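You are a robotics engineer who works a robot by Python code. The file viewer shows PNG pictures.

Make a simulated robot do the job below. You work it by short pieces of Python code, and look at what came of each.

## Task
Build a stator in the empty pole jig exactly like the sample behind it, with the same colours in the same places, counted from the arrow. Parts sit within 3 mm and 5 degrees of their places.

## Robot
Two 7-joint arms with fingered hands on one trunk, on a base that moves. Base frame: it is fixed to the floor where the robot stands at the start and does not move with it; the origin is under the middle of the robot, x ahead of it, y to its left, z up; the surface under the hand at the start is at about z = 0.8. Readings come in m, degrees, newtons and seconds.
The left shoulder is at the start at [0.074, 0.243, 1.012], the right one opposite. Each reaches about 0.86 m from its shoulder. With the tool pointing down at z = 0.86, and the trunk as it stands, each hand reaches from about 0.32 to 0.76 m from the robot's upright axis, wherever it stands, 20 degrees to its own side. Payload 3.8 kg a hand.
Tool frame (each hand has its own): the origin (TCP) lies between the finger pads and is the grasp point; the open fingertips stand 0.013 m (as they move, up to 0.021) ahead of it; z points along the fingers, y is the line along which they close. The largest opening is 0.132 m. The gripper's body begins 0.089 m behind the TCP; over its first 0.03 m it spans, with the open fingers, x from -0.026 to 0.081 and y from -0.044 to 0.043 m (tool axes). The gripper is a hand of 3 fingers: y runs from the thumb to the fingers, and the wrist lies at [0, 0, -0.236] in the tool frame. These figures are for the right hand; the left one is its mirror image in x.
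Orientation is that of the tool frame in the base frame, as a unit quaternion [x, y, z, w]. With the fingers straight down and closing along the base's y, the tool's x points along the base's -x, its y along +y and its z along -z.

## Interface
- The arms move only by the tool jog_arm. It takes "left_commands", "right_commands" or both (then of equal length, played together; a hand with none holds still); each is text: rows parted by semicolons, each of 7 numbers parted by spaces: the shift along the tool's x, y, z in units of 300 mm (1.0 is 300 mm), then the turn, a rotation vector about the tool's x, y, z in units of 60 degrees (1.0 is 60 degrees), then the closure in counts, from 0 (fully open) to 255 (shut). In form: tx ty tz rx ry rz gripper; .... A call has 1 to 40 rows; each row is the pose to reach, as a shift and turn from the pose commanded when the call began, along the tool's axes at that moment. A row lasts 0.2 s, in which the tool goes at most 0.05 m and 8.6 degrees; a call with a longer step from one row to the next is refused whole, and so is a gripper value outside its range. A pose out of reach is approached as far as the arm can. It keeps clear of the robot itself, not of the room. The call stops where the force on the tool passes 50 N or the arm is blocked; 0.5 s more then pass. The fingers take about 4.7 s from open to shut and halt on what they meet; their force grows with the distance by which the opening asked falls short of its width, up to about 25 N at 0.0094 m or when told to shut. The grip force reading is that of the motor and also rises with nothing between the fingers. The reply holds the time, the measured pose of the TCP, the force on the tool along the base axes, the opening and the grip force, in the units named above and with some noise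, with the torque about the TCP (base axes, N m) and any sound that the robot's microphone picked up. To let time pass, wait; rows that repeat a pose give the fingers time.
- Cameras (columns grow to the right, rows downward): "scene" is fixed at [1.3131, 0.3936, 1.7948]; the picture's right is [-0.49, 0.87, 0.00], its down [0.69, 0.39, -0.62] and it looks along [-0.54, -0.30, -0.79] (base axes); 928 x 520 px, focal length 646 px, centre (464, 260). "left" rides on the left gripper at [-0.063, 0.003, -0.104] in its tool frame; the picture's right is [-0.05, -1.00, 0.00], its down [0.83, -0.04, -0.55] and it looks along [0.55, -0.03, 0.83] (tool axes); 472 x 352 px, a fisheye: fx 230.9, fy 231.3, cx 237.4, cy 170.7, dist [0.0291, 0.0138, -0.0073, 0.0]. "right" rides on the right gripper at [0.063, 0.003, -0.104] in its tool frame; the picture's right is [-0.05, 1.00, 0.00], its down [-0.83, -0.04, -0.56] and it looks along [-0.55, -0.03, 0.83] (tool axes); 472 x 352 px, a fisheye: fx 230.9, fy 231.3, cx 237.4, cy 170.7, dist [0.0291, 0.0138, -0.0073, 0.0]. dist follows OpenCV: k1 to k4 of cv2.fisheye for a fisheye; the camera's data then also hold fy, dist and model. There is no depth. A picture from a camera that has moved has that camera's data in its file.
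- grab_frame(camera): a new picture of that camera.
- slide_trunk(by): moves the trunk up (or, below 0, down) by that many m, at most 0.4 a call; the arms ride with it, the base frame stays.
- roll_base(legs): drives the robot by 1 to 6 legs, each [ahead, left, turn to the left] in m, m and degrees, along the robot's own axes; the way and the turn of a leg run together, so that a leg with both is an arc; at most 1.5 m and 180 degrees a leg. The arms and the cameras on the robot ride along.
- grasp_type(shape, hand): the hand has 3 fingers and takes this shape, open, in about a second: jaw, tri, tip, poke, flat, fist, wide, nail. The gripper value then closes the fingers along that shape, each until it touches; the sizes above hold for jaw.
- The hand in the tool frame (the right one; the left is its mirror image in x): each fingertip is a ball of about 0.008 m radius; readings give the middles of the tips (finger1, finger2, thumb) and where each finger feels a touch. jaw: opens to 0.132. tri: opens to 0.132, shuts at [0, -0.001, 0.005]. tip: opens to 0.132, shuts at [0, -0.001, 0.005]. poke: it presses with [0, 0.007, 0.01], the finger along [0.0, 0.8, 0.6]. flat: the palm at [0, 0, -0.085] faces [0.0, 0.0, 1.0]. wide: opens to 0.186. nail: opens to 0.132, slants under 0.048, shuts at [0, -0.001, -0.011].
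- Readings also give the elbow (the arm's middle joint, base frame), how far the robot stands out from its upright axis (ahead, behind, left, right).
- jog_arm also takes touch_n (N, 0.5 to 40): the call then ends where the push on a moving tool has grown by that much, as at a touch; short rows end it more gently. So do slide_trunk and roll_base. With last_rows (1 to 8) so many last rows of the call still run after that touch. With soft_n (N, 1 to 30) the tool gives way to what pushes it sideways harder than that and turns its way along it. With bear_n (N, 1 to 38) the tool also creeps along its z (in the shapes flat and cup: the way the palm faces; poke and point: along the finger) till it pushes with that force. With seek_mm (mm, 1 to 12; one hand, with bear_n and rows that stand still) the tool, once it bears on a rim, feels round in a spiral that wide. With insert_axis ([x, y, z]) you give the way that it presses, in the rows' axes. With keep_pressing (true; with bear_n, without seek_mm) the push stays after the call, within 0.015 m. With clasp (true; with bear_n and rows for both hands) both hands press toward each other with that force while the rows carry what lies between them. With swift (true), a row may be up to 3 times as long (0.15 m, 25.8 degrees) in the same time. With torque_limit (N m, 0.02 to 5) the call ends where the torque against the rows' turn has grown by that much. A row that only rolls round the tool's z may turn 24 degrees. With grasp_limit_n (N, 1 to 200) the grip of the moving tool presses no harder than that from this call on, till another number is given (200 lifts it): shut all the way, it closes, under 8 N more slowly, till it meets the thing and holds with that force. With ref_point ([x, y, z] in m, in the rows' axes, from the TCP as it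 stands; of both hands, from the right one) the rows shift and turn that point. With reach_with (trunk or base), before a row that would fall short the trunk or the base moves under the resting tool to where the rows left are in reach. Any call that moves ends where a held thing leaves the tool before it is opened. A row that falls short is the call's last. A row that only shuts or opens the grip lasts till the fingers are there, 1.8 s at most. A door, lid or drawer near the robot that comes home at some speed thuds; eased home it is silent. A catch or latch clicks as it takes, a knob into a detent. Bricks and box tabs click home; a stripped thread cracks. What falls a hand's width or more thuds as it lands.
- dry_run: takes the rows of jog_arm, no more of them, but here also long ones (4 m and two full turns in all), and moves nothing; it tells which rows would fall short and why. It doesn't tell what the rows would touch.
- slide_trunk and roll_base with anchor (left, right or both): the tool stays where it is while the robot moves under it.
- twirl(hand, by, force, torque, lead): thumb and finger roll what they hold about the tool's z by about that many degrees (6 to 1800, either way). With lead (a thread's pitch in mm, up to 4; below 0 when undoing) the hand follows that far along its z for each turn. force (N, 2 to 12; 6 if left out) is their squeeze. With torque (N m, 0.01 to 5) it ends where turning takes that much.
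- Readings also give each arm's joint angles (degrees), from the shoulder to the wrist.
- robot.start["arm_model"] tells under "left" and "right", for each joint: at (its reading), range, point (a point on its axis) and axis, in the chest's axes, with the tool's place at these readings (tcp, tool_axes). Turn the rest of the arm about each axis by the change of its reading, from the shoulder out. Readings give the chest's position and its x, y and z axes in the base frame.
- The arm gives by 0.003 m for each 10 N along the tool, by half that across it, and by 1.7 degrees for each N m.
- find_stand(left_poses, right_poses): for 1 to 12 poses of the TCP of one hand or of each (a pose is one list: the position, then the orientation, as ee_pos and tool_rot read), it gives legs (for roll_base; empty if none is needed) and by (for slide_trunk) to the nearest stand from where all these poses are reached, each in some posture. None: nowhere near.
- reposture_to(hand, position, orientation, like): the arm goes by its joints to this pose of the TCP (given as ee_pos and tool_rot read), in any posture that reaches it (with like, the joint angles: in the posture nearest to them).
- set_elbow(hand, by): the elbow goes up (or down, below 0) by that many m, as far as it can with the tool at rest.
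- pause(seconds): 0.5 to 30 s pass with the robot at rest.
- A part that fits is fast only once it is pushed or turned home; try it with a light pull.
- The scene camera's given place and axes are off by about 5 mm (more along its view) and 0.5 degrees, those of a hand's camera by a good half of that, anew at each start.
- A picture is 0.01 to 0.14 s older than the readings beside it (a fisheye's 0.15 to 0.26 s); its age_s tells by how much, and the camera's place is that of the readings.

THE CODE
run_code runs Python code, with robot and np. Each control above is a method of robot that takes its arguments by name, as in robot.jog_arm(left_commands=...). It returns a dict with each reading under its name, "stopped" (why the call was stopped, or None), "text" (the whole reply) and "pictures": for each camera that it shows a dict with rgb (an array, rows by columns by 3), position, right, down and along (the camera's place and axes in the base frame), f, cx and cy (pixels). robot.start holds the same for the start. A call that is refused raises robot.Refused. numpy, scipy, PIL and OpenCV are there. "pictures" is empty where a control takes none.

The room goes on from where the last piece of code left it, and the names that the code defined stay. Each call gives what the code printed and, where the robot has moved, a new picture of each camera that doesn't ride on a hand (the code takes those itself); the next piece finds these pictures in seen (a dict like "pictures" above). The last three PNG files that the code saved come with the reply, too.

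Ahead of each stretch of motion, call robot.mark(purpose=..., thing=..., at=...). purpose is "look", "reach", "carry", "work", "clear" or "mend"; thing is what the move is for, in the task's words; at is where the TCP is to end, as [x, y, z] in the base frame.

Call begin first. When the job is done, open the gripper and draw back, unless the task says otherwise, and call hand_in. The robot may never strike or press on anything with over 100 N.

Request:
begin()

```text
The code runs in /workdir/runs/start0.
clock: 0.0
left_ee_pos: [0.3725, 0.2339, 1.0766]
left_tool_rot: [-0.001, 1.0, 0.001, 0.0]
left_contact_force: [0.0, 0.2, 0.3]
left_torque: [0.0, 0.01, -0.01]
left_opening: 0.1318
left_gripper_force: 0.1
left_shape: jaw
left_fingertips: [[-0.0112, 0.0733, 0.0044], [0.0122, 0.0743, 0.0048], [0.0001, -0.0755, 0.005]]
left_joint angles: [16.8, 137.2, 49.3, 105.2, -40.2, 99.0, -39.3]
left_elbow: [0.173, 0.4458, 1.2438]
right_ee_pos: [0.2887, -0.0964, 1.0083]
right_tool_rot: [0.0, 1.0, 0.0, 0.0]
right_contact_force: [-0.5, 0.5, -1.0]
right_torque: [-0.01, -0.05, 0.03]
right_opening: 0.1318
right_gripper_force: 0.0
right_shape: jaw
right_fingertips: [[0.0118, 0.0745, 0.0061], [-0.012, 0.0742, 0.0055], [-0.0003, -0.0743, 0.0044]]
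right_joint angles: [123.3, 50.0, -34.4, 130.0, -52.0, 115.2, -150.3]
right_elbow: [0.4011, -0.3374, 1.1021]
trunk travel left (down, up): [-0.324, 0.157]
robot x, y, heading: [-0.0039, -0.0042, -0.0]
stands out: [0.474, 0.284, 0.524, 0.408]
chest position: [0.0515, 0.0006, 1.0234]
chest axes: [[0.8574, 0.0, -0.5146], [0.0, 1.0, 0.0], [0.5146, 0.0, 0.8574]]
at 0 s; pictures: scene
```

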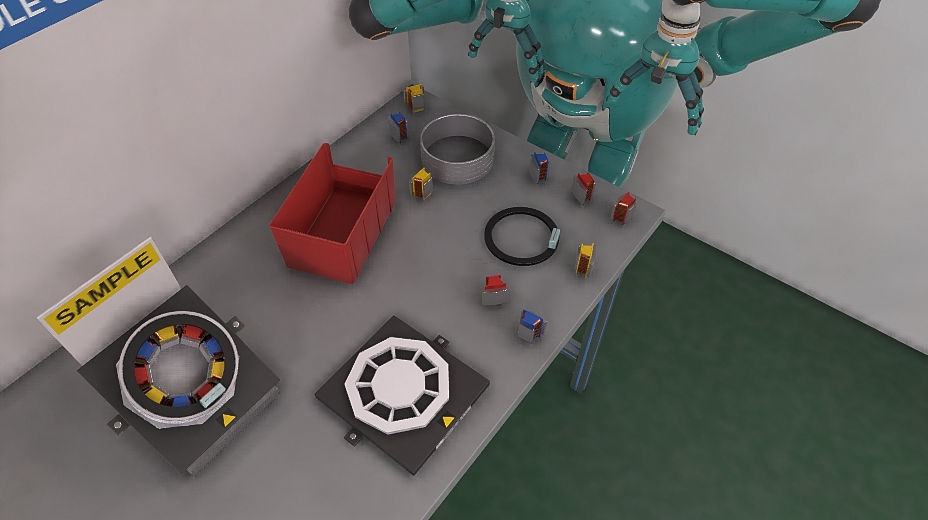

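```python
from PIL import Image
import cv2
print(robot.start.keys())
sc=robot.start['pictures']['scene']
print({k:v for k,v in sc.items() if k!='rgb'})
Image.fromarray(sc['rgb']).save('s0.png')
def crop(img,box,s,name):
    im=Image.fromarray(img).crop(box); im=im.resize((im.width*s,im.height*s),Image.BICUBIC); im.save(name)
crop(sc['rgb'],(70,270,300,490),5,'a.png')
L=robot.grab_frame(camera='left'); R=robot.grab_frame(camera='right')
print(L.keys()); print(L['text'])
l=L['pictures']['left']; r=R['pictures']['right']
print({k:v for k,v in l.items() if k!='rgb'})
crop(l['rgb'],(0,0,472,352),2,'l.png');crop(r['rgb'],(0,0,472,352),2,'r.png')
print(robot.start['arm_model'])
```

```text
dict_keys(['stopped', 'text', 'clock', 'left_ee_pos', 'left_tool_rot', 'left_contact_force', 'left_torque', 'left_opening', 'left_gripper_force', 'left_shape', 'left_fingertips', 'left_joint angles', 'left_elbow', 'right_ee_pos', 'right_tool_rot', 'right_contact_force', 'right_torque', 'right_opening', 'right_gripper_force', 'right_shape', 'right_fingertips', 'right_joint angles', 'right_elbow', 'trunk travel left (down, up)', 'robot x, y, heading', 'stands out', 'chest position', 'chest axes', 'pictures', 'arm_model'])
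{'position': array([1.3131, 0.3936, 1.7948]), 'right': array([-0.4907,  0.8713,  0.    ]), 'down': array([ 0.6868,  0.3868, -0.6154]), 'along': array([-0.5362, -0.302 , -0.7882]), 'f': 646.3, 'cx': 464.0, 'cy': 260.0, 'age_s': 0.062}
dict_keys(['stopped', 'text', 'taken', 'pictures'])
taken
{'position': array([0.4347, 0.2371, 1.181 ]), 'right': array([ 0.0544, -0.9985,  0.0018]), 'down': array([-0.8311, -0.0443,  0.5544]), 'along': array([-0.5536, -0.0317, -0.8322]), 'f': 230.9, 'cx': 237.4, 'cy': 170.7, 'fy': 231.3, 'dist': array([ 0.0291,  0.0138, -0.0073,  0.    ]), 'model': 'fisheye', 'age_s': 0.205}
{'left': {'at': [16.84, 137.18, 49.34, 105.25, -40.22, 99.03, -39.32], 'range': [[-66.0, 170.0], [-23.0, 147.0], [-147.0, 147.0], [2.0, 144.0], [-164.0, 164.0], [-115.0, 115.0], [-172.0, 172.0]], 'point': [[0.02, 0.1739, 0.0], [0.0259, 0.2426, 0.0008], [0.0119, 0.309, 0.0698], [-0.008, 0.446, 0.2505], [0.0347, 0.3882, 0.3197], [0.127, 0.2338, 0.4124], [0.1553, 0.2337, 0.3652]], 'axis': [[0.0, -0.9553, -0.2955], [0.9571, -0.0856, 0.2768], [0.1448, -0.6861, -0.713], [0.8896, 0.4057, -0.2098], [-0.456, 0.763, -0.458], [0.6626, 0.6347, 0.3977], [-0.5152, 0.0009, 0.8571]], 'slides': [False, False, False, False, False, False, False], 'tcp': [0.2488, 0.2336, 0.2098], 'tool_axes': [[-0.8571, -0.0014, -0.5152], [-0.0008, 1.0, -0.0015], [0.5152, -0.0009, -0.8571]]}, 'right': {'at': [123.33, 50.03, -34.38, 130.01, -51.96, 115.16, -150.33], 'range': [[-66.0, 170.0], [-23.0, 147.0], [-147.0, 147.0], [2.0, 144.0], [-164.0, 164.0], [-115.0, 115.0], [-172.0, 172.0]], 'point': [[0.02, -0.1739, 0.0], [0.037, -0.2336, 0.0302], [0.1049, -0.2705, 0.0884], [0.2575, -0.3357, 0.2442], [0.2123, -0.256, 0.2834], [0.0903, -0.0968, 0.3105], [0.1186, -0.0968, 0.2634]], 'axis': [[0.0, -0.9553, 0.2955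], [0.5495, -0.2469, -0.7982], [0.702, -0.3816, 0.6013], [-0.6842, -0.5957, 0.4207], [-0.6027, 0.7867, 0.1337], [-0.745, -0.4947, -0.4474], [0.515, -0.0002, -0.8572]], 'slides': [False, False, False, False, False, False, False], 'tcp': [0.212, -0.0968, 0.1079], 'tool_axes': [[-0.8572, 0.0003, -0.515], [0.0004, 1.0, 0.0], [0.515, -0.0002, -0.8572]]}}
at 0 s; pictures: a.png, l.png, r.png
```

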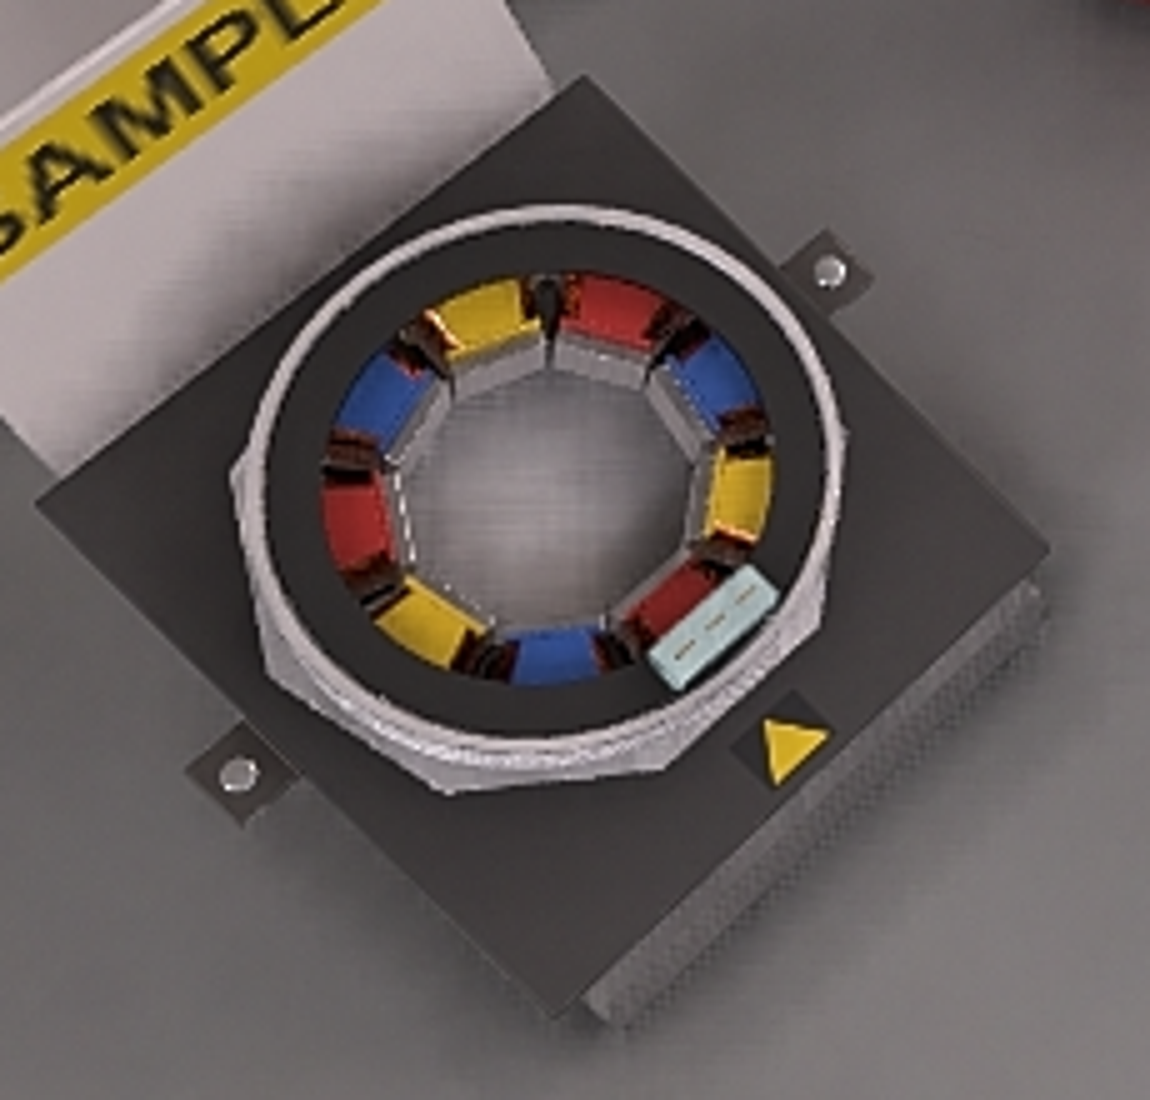

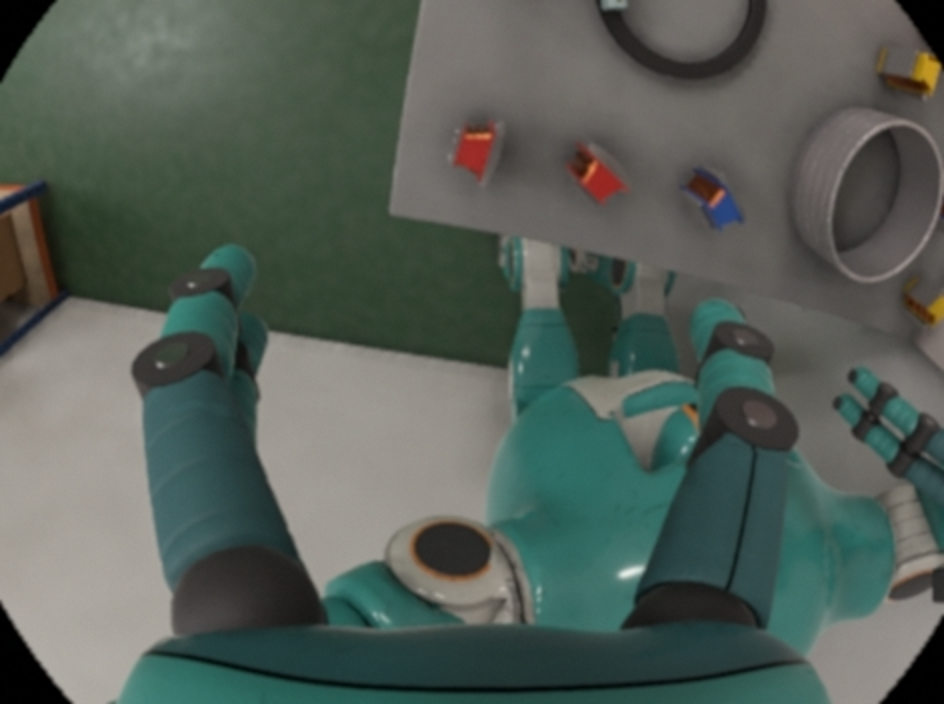

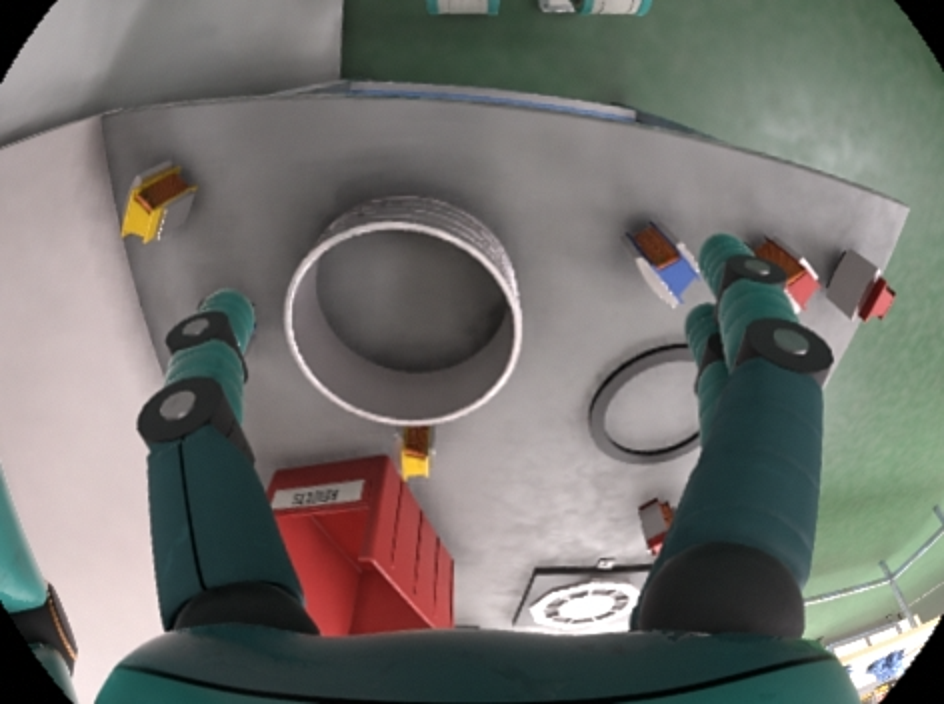

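```python
def avg(cam,n=8):
    fs=[robot.grab_frame(camera=cam)['pictures'][cam] for i in range(n)]
    p=dict(fs[-1]); p['rgb']=np.mean([f['rgb'].astype(float) for f in fs],0).round().astype(np.uint8); return p
S0=avg('scene',12)
def crop(img,box,s,name):
    im=Image.fromarray(img).crop(box); im=im.resize((int(im.width*s),int(im.height*s)),Image.LANCZOS); im.save(name)
crop(S0['rgb'],(300,300,500,490),6,'a.png')
crop(S0['rgb'],(470,135,670,360),5,'b.png')
crop(S0['rgb'],(370,70,520,215),7,'c.png')
def ray(p,u,v):
    if p.get('model')=='fisheye':
        x=(u-p['cx'])/p['f']; y=(v-p['cy'])/p['fy']; td=np.hypot(x,y); t=td; k=p['dist']
        for i in range(20):
            t=t-(t*(1+k[0]*t**2+k[1]*t**4+k[2]*t**6)-td)/(1+3*k[0]*t**2+5*k[1]*t**4+7*k[2]*t**6)
        s=np.sin(t)/max(td,1e-9); d=x*s*p['right']+y*s*p['down']+np.cos(t)*p['along']
    else:
        d=(u-p['cx'])/p['f']*p['right']+(v-p['cy'])/p['f']*p['down']+p['along']
    return d/np.linalg.norm(d)
def bp(p,u,v,z):
    d=ray(p,u,v); return p['position']+d*(z-p['position'][2])/d[2]
def proj(p,X):
    X=np.asarray(X,float); d=X-p['position']; x=d@p['right']; y=d@p['down']; z=d@p['along']
    if p.get('model')=='fisheye':
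        r=np.hypot(x,y); t=np.arctan2(r,z); k=p['dist']; td=t*(1+k[0]*t**2+k[1]*t**4+k[2]*t**6)
        return np.stack([p['cx']+p['f']*td*x/np.maximum(r,1e-9),p['cy']+p['fy']*td*y/np.maximum(r,1e-9)],-1)
    return np.stack([p['cx']+p['f']*x/z,p['cy']+p['f']*y/z],-1)
for n,(u,v) in dict(corner=(664,210),edge=(428,520),c2=(411,83),jig=(397,384),sample=(180,370),ring=(457,160),bus=(522,236),wall=(0,390)).items():
    print(n,bp(S0,u,v,0.8).round(3))
```

```text
corner [0.318 0.31  0.8  ]
edge [1.09  0.206 0.8  ]
c2 [ 0.215 -0.376  0.8  ]
jig [0.925 0.044 0.8  ]
sample [ 1.086 -0.296  0.8  ]
ring [ 0.398 -0.139  0.8  ]
bus [0.526 0.084 0.8  ]
wall [ 1.263 -0.533  0.8  ]
at 0 s; pictures: a.png, b.png, c.png
```

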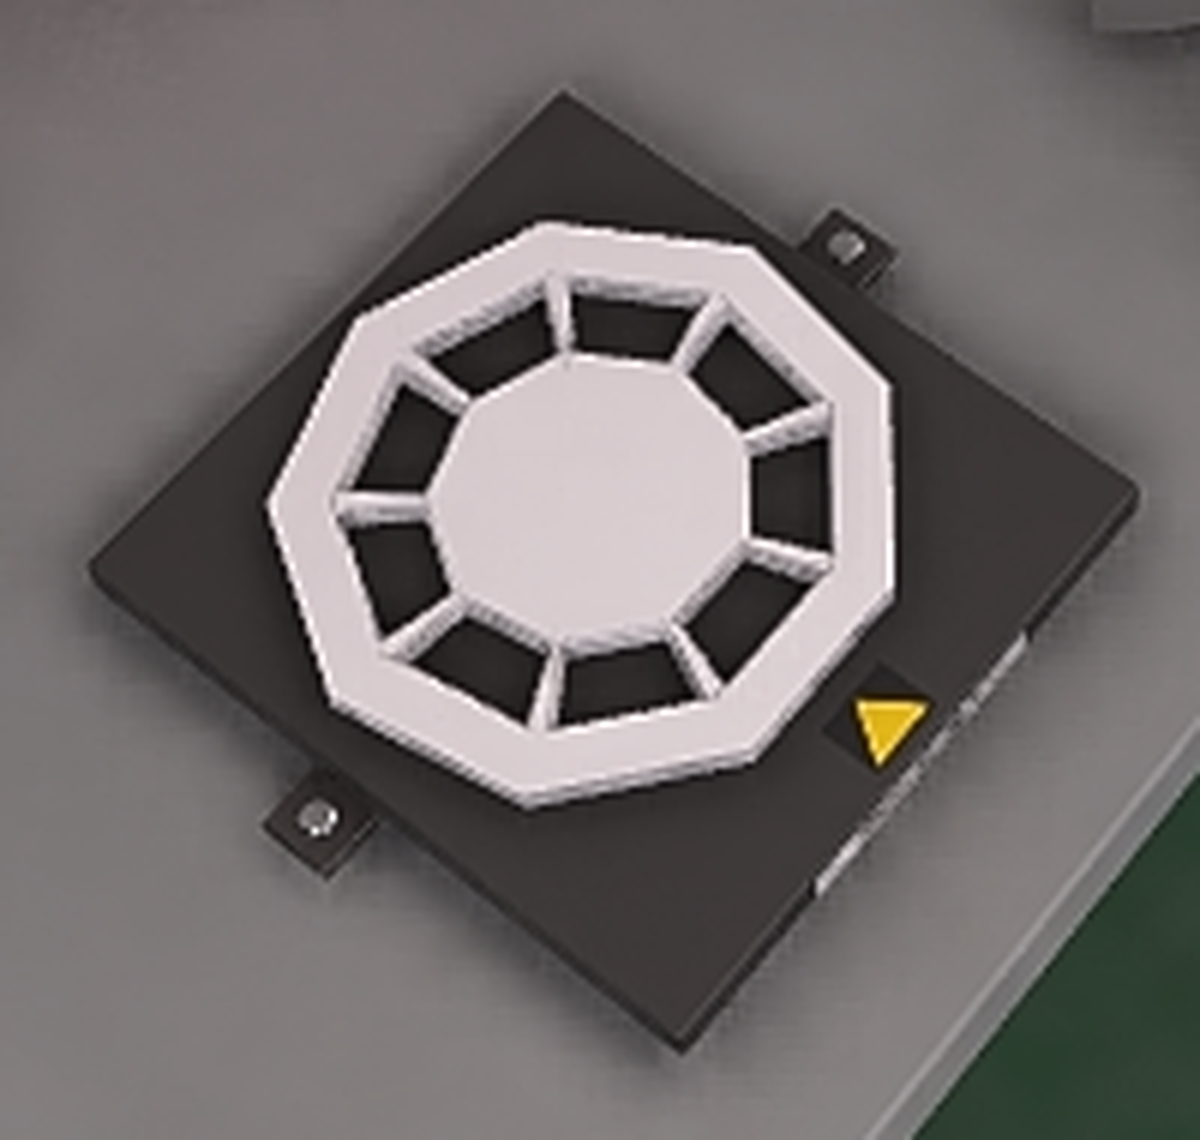

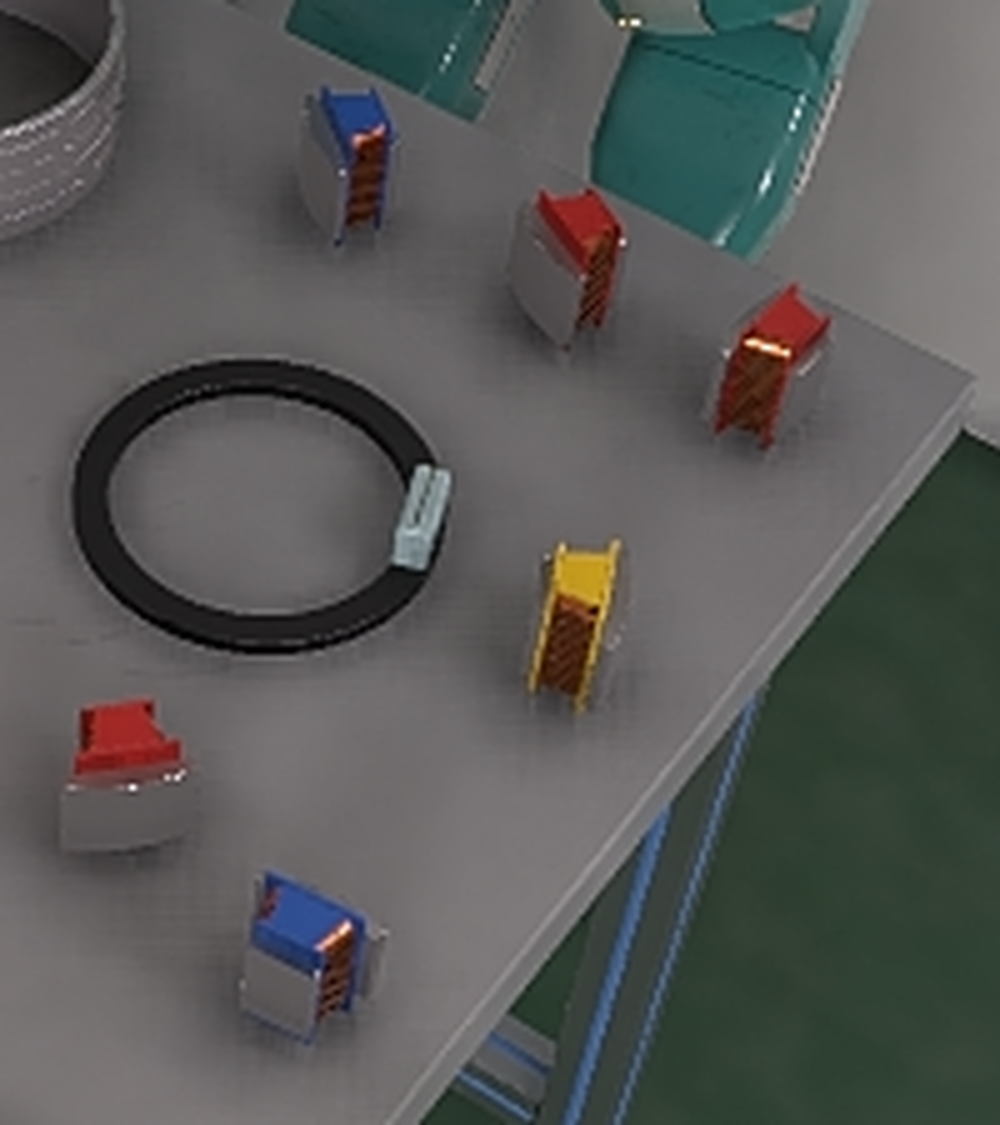

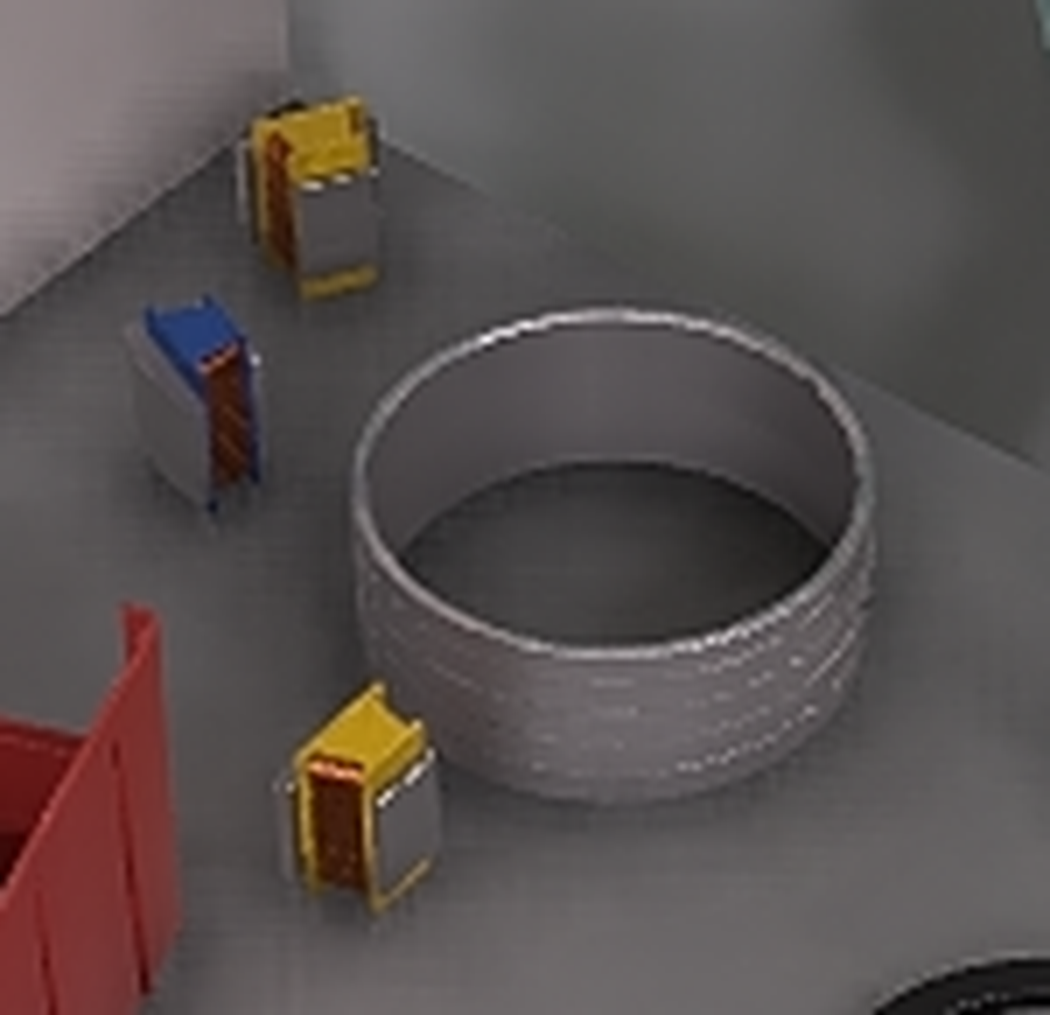

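```python
L0=avg('left',10); R0=avg('right',10)
crop(L0['rgb'],(180,0,472,180),5,'a.png')
crop(R0['rgb'],(40,0,280,260),5,'b.png')
crop(R0['rgb'],(250,80,472,330),5,'c.png')
def tri(obs):
    A=np.zeros((3,3)); b=np.zeros(3)
    for p,u,v in obs:
        d=ray(p,u,v); M=np.eye(3)-np.outer(d,d); A+=M; b+=M@p['position']
    X=np.linalg.solve(A,b); return X,[np.round(proj(p,X)-[u,v],1) for p,u,v in obs]
print(tri([(S0,665,210),(L0,195,106),(R0,454.5,104)]))
for v in (0,20,39): print(bp(R0,171,v,0))
print(bp(R0,51,57,0.8),bp(R0,85,185,0.8))
import inspect
print([m for m in dir(robot) if not m.startswith('_')])
```

```text
(array([0.31055113, 0.30724048, 0.79374844]), [array([-1.9, -0.6]), array([-2., -1.]), array([ 0.4, -1.1])])
[ 0.04220816 -0.38096137  0.        ]
[ 0.13603102 -0.3907331   0.        ]
[ 0.22529709 -0.40127343  0.        ]
[ 0.20938403 -0.38195532  0.8       ] [ 0.45444152 -0.40770609  0.8       ]
['Refused', 'start']
at 0 s; pictures: a.png, b.png, c.png
```

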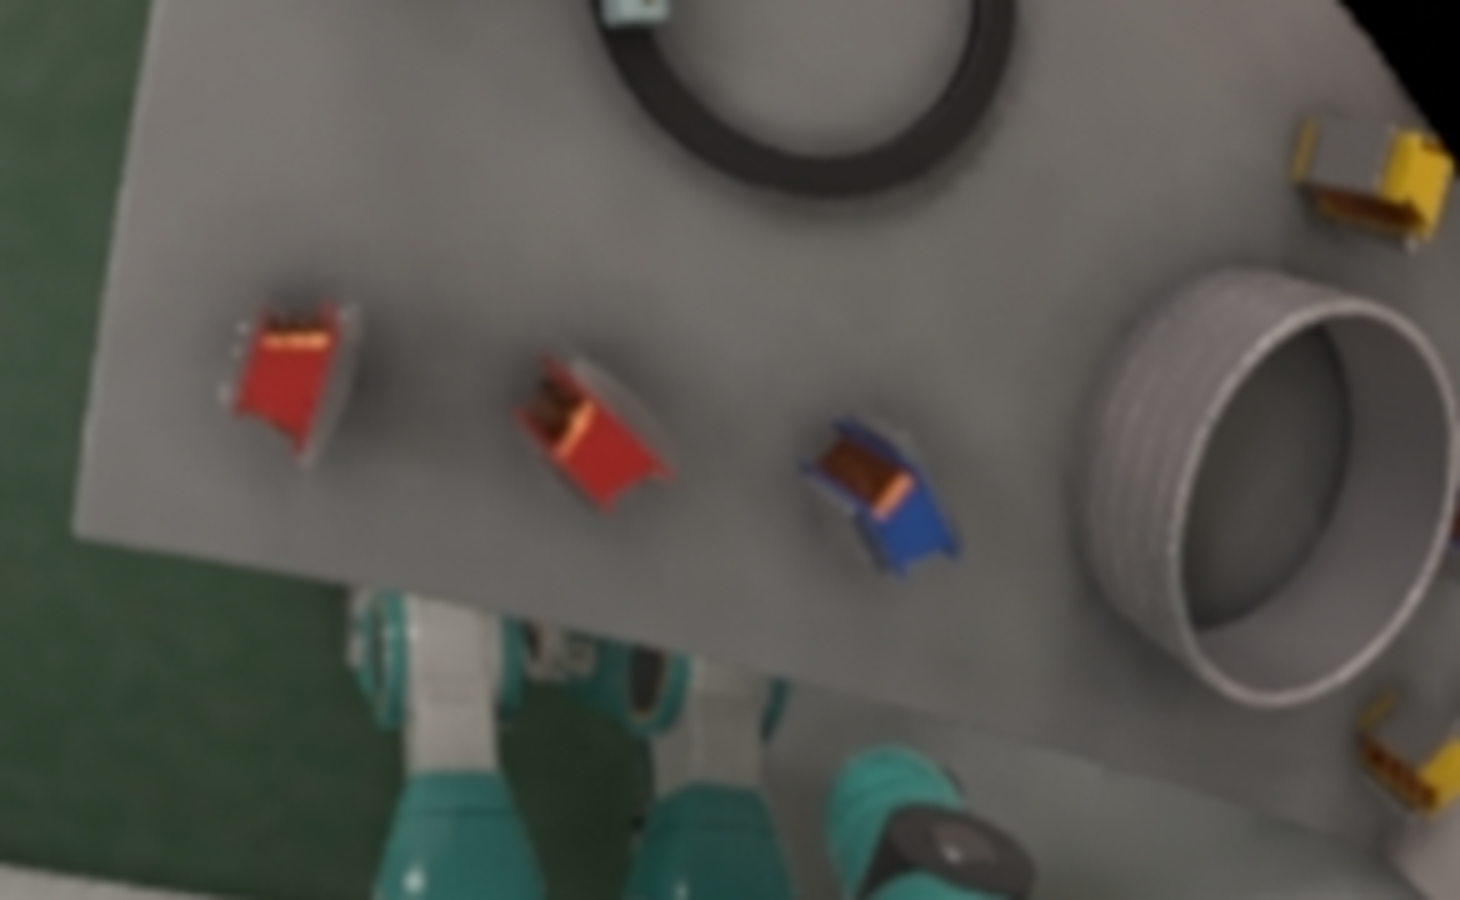

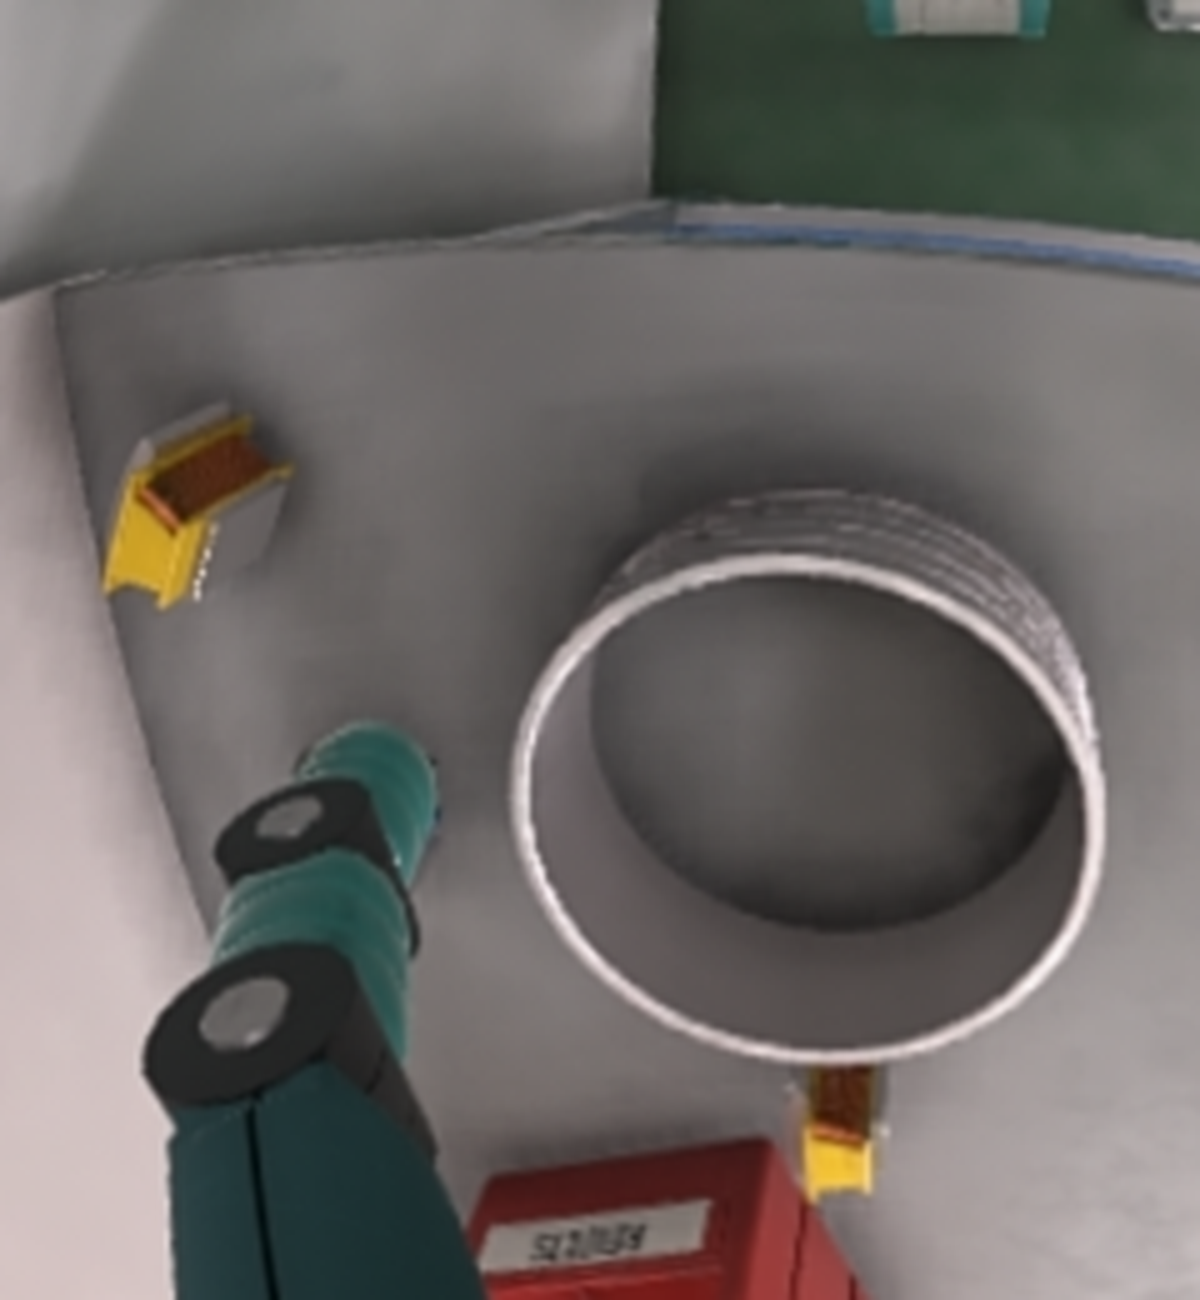

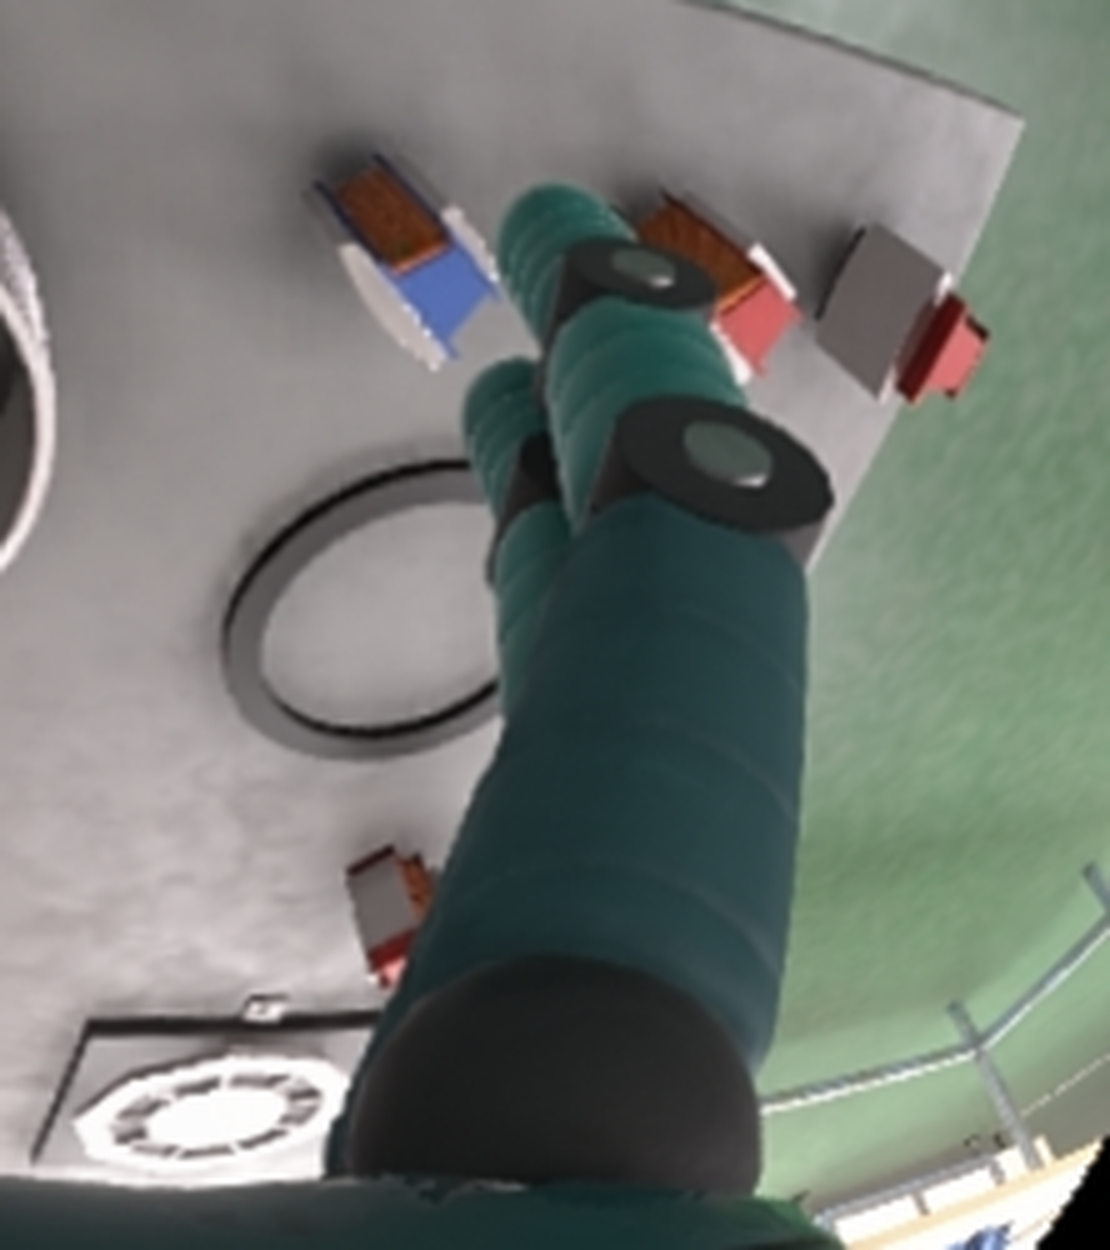

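```python
import time,os
print(os.cpu_count())
from scipy.spatial.transform import Rotation as Rot
def Rdown(yaw):
    # tool y (thumb->fingers) points along heading yaw (deg)
    a=np.radians(yaw); y=np.array([np.cos(a),np.sin(a),0]); z=np.array([0,0,-1.]); return np.column_stack([np.cross(y,z),y,z])
def pose(x,y,z,yaw): return [x,y,z]+list(map(float,Rot.from_matrix(Rdown(yaw)).as_quat()))
def tr(**k):
    try: print(robot.find_stand(**k)['text'])
    except Exception as e: print('ERR',e)
tr(right_poses=[pose(0.98,0.044,0.85,0)])
tr(left_poses=[pose(0.98,0.044,0.85,0)])
tr(right_poses=[pose(0.98,0.044,0.85,0),pose(0.28,-0.32,0.83,90)])
tr(left_poses=[pose(0.98,0.044,0.85,0),pose(0.28,-0.32,0.83,90)])
tr(right_poses=[pose(0.98,0.044,0.85,0),pose(0.5,-0.16,0.83,90),pose(0.39,-0.14,0.85,90),pose(0.36,0.24,0.83,90),pose(0.52,0.22,0.83,90),pose(0.71,0.19,0.83,90)])
tr(right_poses=[pose(0.28,-0.32,0.83,-130)],left_poses=[pose(0.37,-0.29,0.83,-50)])
print(robot.dry_run(left_commands="-2.0 -0.6 0.7 0 0 0 0")['text'])
print(robot.dry_run(left_commands="-1.3 0 0.7 0 0 0 0")['text'])
print(robot.dry_run(left_commands="-1.15 0 0.7 0 0 0 0")['text'])
for uv in [(928,520),(928,357),(665,222),(430,520)]: print(uv,bp(S0,*uv,0).round(2))
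for uv in [(33,148),(0,178),(250,185),(100,0),(0,50)]: print(uv,bp(L0,*uv,0).round(2))
```

```text
2
legs: [[0.525, 0.525, 0.0]]
by: 0.0
legs: [[0.6, 0.45, 0.0], [0.0, 0.0, -60.0]]
by: 0.0
legs: [[0.675, 0.375, 0.0], [0.0, 0.0, -60.0]]
by: 0.1
legs: None
by: None
legs: [[0.6, 0.525, 0.0], [0.0, 0.0, -30.0]]
by: -0.2
legs: [[0.0, 0.0, -30.0]]
by: 0.0
left hand would fall short: row 1 (row 1: joint 2 at its end (1 is at the shoulder); short by 0.532 m and 0.0 degrees; no clear posture reaches the last pose from here; it does with the base 0.45 m ahead and 0.0 to the left; with reach_with the robot looks for a place from which the rows are in reach)
left fingertips at the last pose, as now bent (base frame): [[0.985, 0.128, 0.862], [0.961, 0.128, 0.862], [0.973, -0.021, 0.863]]
left hand would fall short: row 1 (row 1: joint 2 at its end (1 is at the shoulder); short by 0.255 m and 0.0 degrees; no clear posture reaches the last pose from here; it does with the base 0.1 m ahead and 0.0 to the left; it does with the tool turned by [0.0, -30.0, 0.0] degrees about the base axes; with reach_with the robot looks for a place from which the rows are in reach)
left fingertips at the last pose, as now bent (base frame): [[0.774, 0.308, 0.862], [0.75, 0.308, 0.862], [0.763, 0.159, 0.863]]
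left hand would fall short: row 1 (row 1: joint 2 at its end (1 is at the shoulder); short by 0.205 m and 0.0 degrees; another posture of the arm reaches the last pose; with reach_with the robot looks for a place from which the rows are in reach)
left fingertips at the last pose, as now bent (base frame): [[0.729, 0.308, 0.862], [0.705, 0.308, 0.862], [0.718, 0.159, 0.863]]
(928, 520) [0.25 1.22 0.  ]
(928, 357) [-0.29  1.17  0.  ]
(665, 222) [-0.43  0.27  0.  ]
(430, 520) [0.91 0.06 0.  ]
(33, 148) [-0.23  1.73  0.  ]
(0, 178) [-0.55  2.43  0.  ]
(250, 185) [-0.46  0.11  0.  ]
(100, 0) [0.65 0.94 0.  ]
(0, 50) [0.52 1.81 0.  ]
at 0 s; pictures: scene
```

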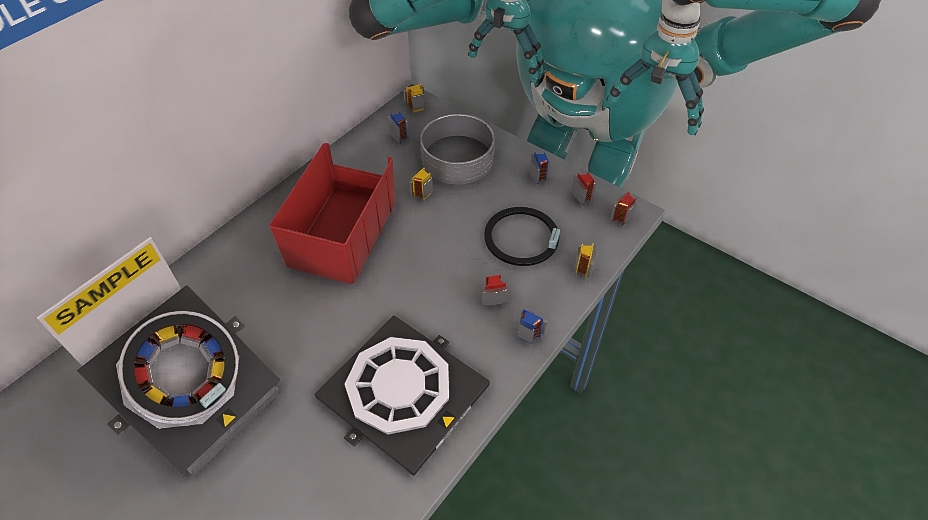

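```python
crop(S0['rgb'],(330,0,900,220),2.5,'a.png')
crop(L0['rgb'],(150,90,472,352),4,'b.png')
print('pelvis cam',tri([(S0,575,92),(L0,346,206)]))
print('knee L',tri([(S0,622,187),(R0,323,7)]))
print('knee R',tri([(S0,527,141),(R0,215,7)]))
print('table leg foot',bp(S0,578,390,0))
print('bar',[bp(R0,u,v,z).round(3) for u,v in [(176,43),(316,56)] for z in (0,0.15)])
```

```text
pelvis cam (array([0.19603766, 0.04029791, 0.91563517]), [array([0. , 0.3]), array([0.2, 0.4])])
knee L (array([0.14230046, 0.13527908, 0.60578232]), [array([-20.5,   5.2]), array([21.4, -9.8])])
knee R (array([ 0.17095723, -0.10047086,  0.70177711]), [array([-11.3,  -1.6]), array([16.1, -6.8])])
table leg foot [0.35938476 0.25483587 0.        ]
bar [array([ 0.248, -0.38 ,  0.   ]), array([ 0.245, -0.341,  0.15 ]), array([0.337, 0.273, 0.   ]), array([0.322, 0.224, 0.15 ])]
at 0 s; pictures: a.png, b.png
```

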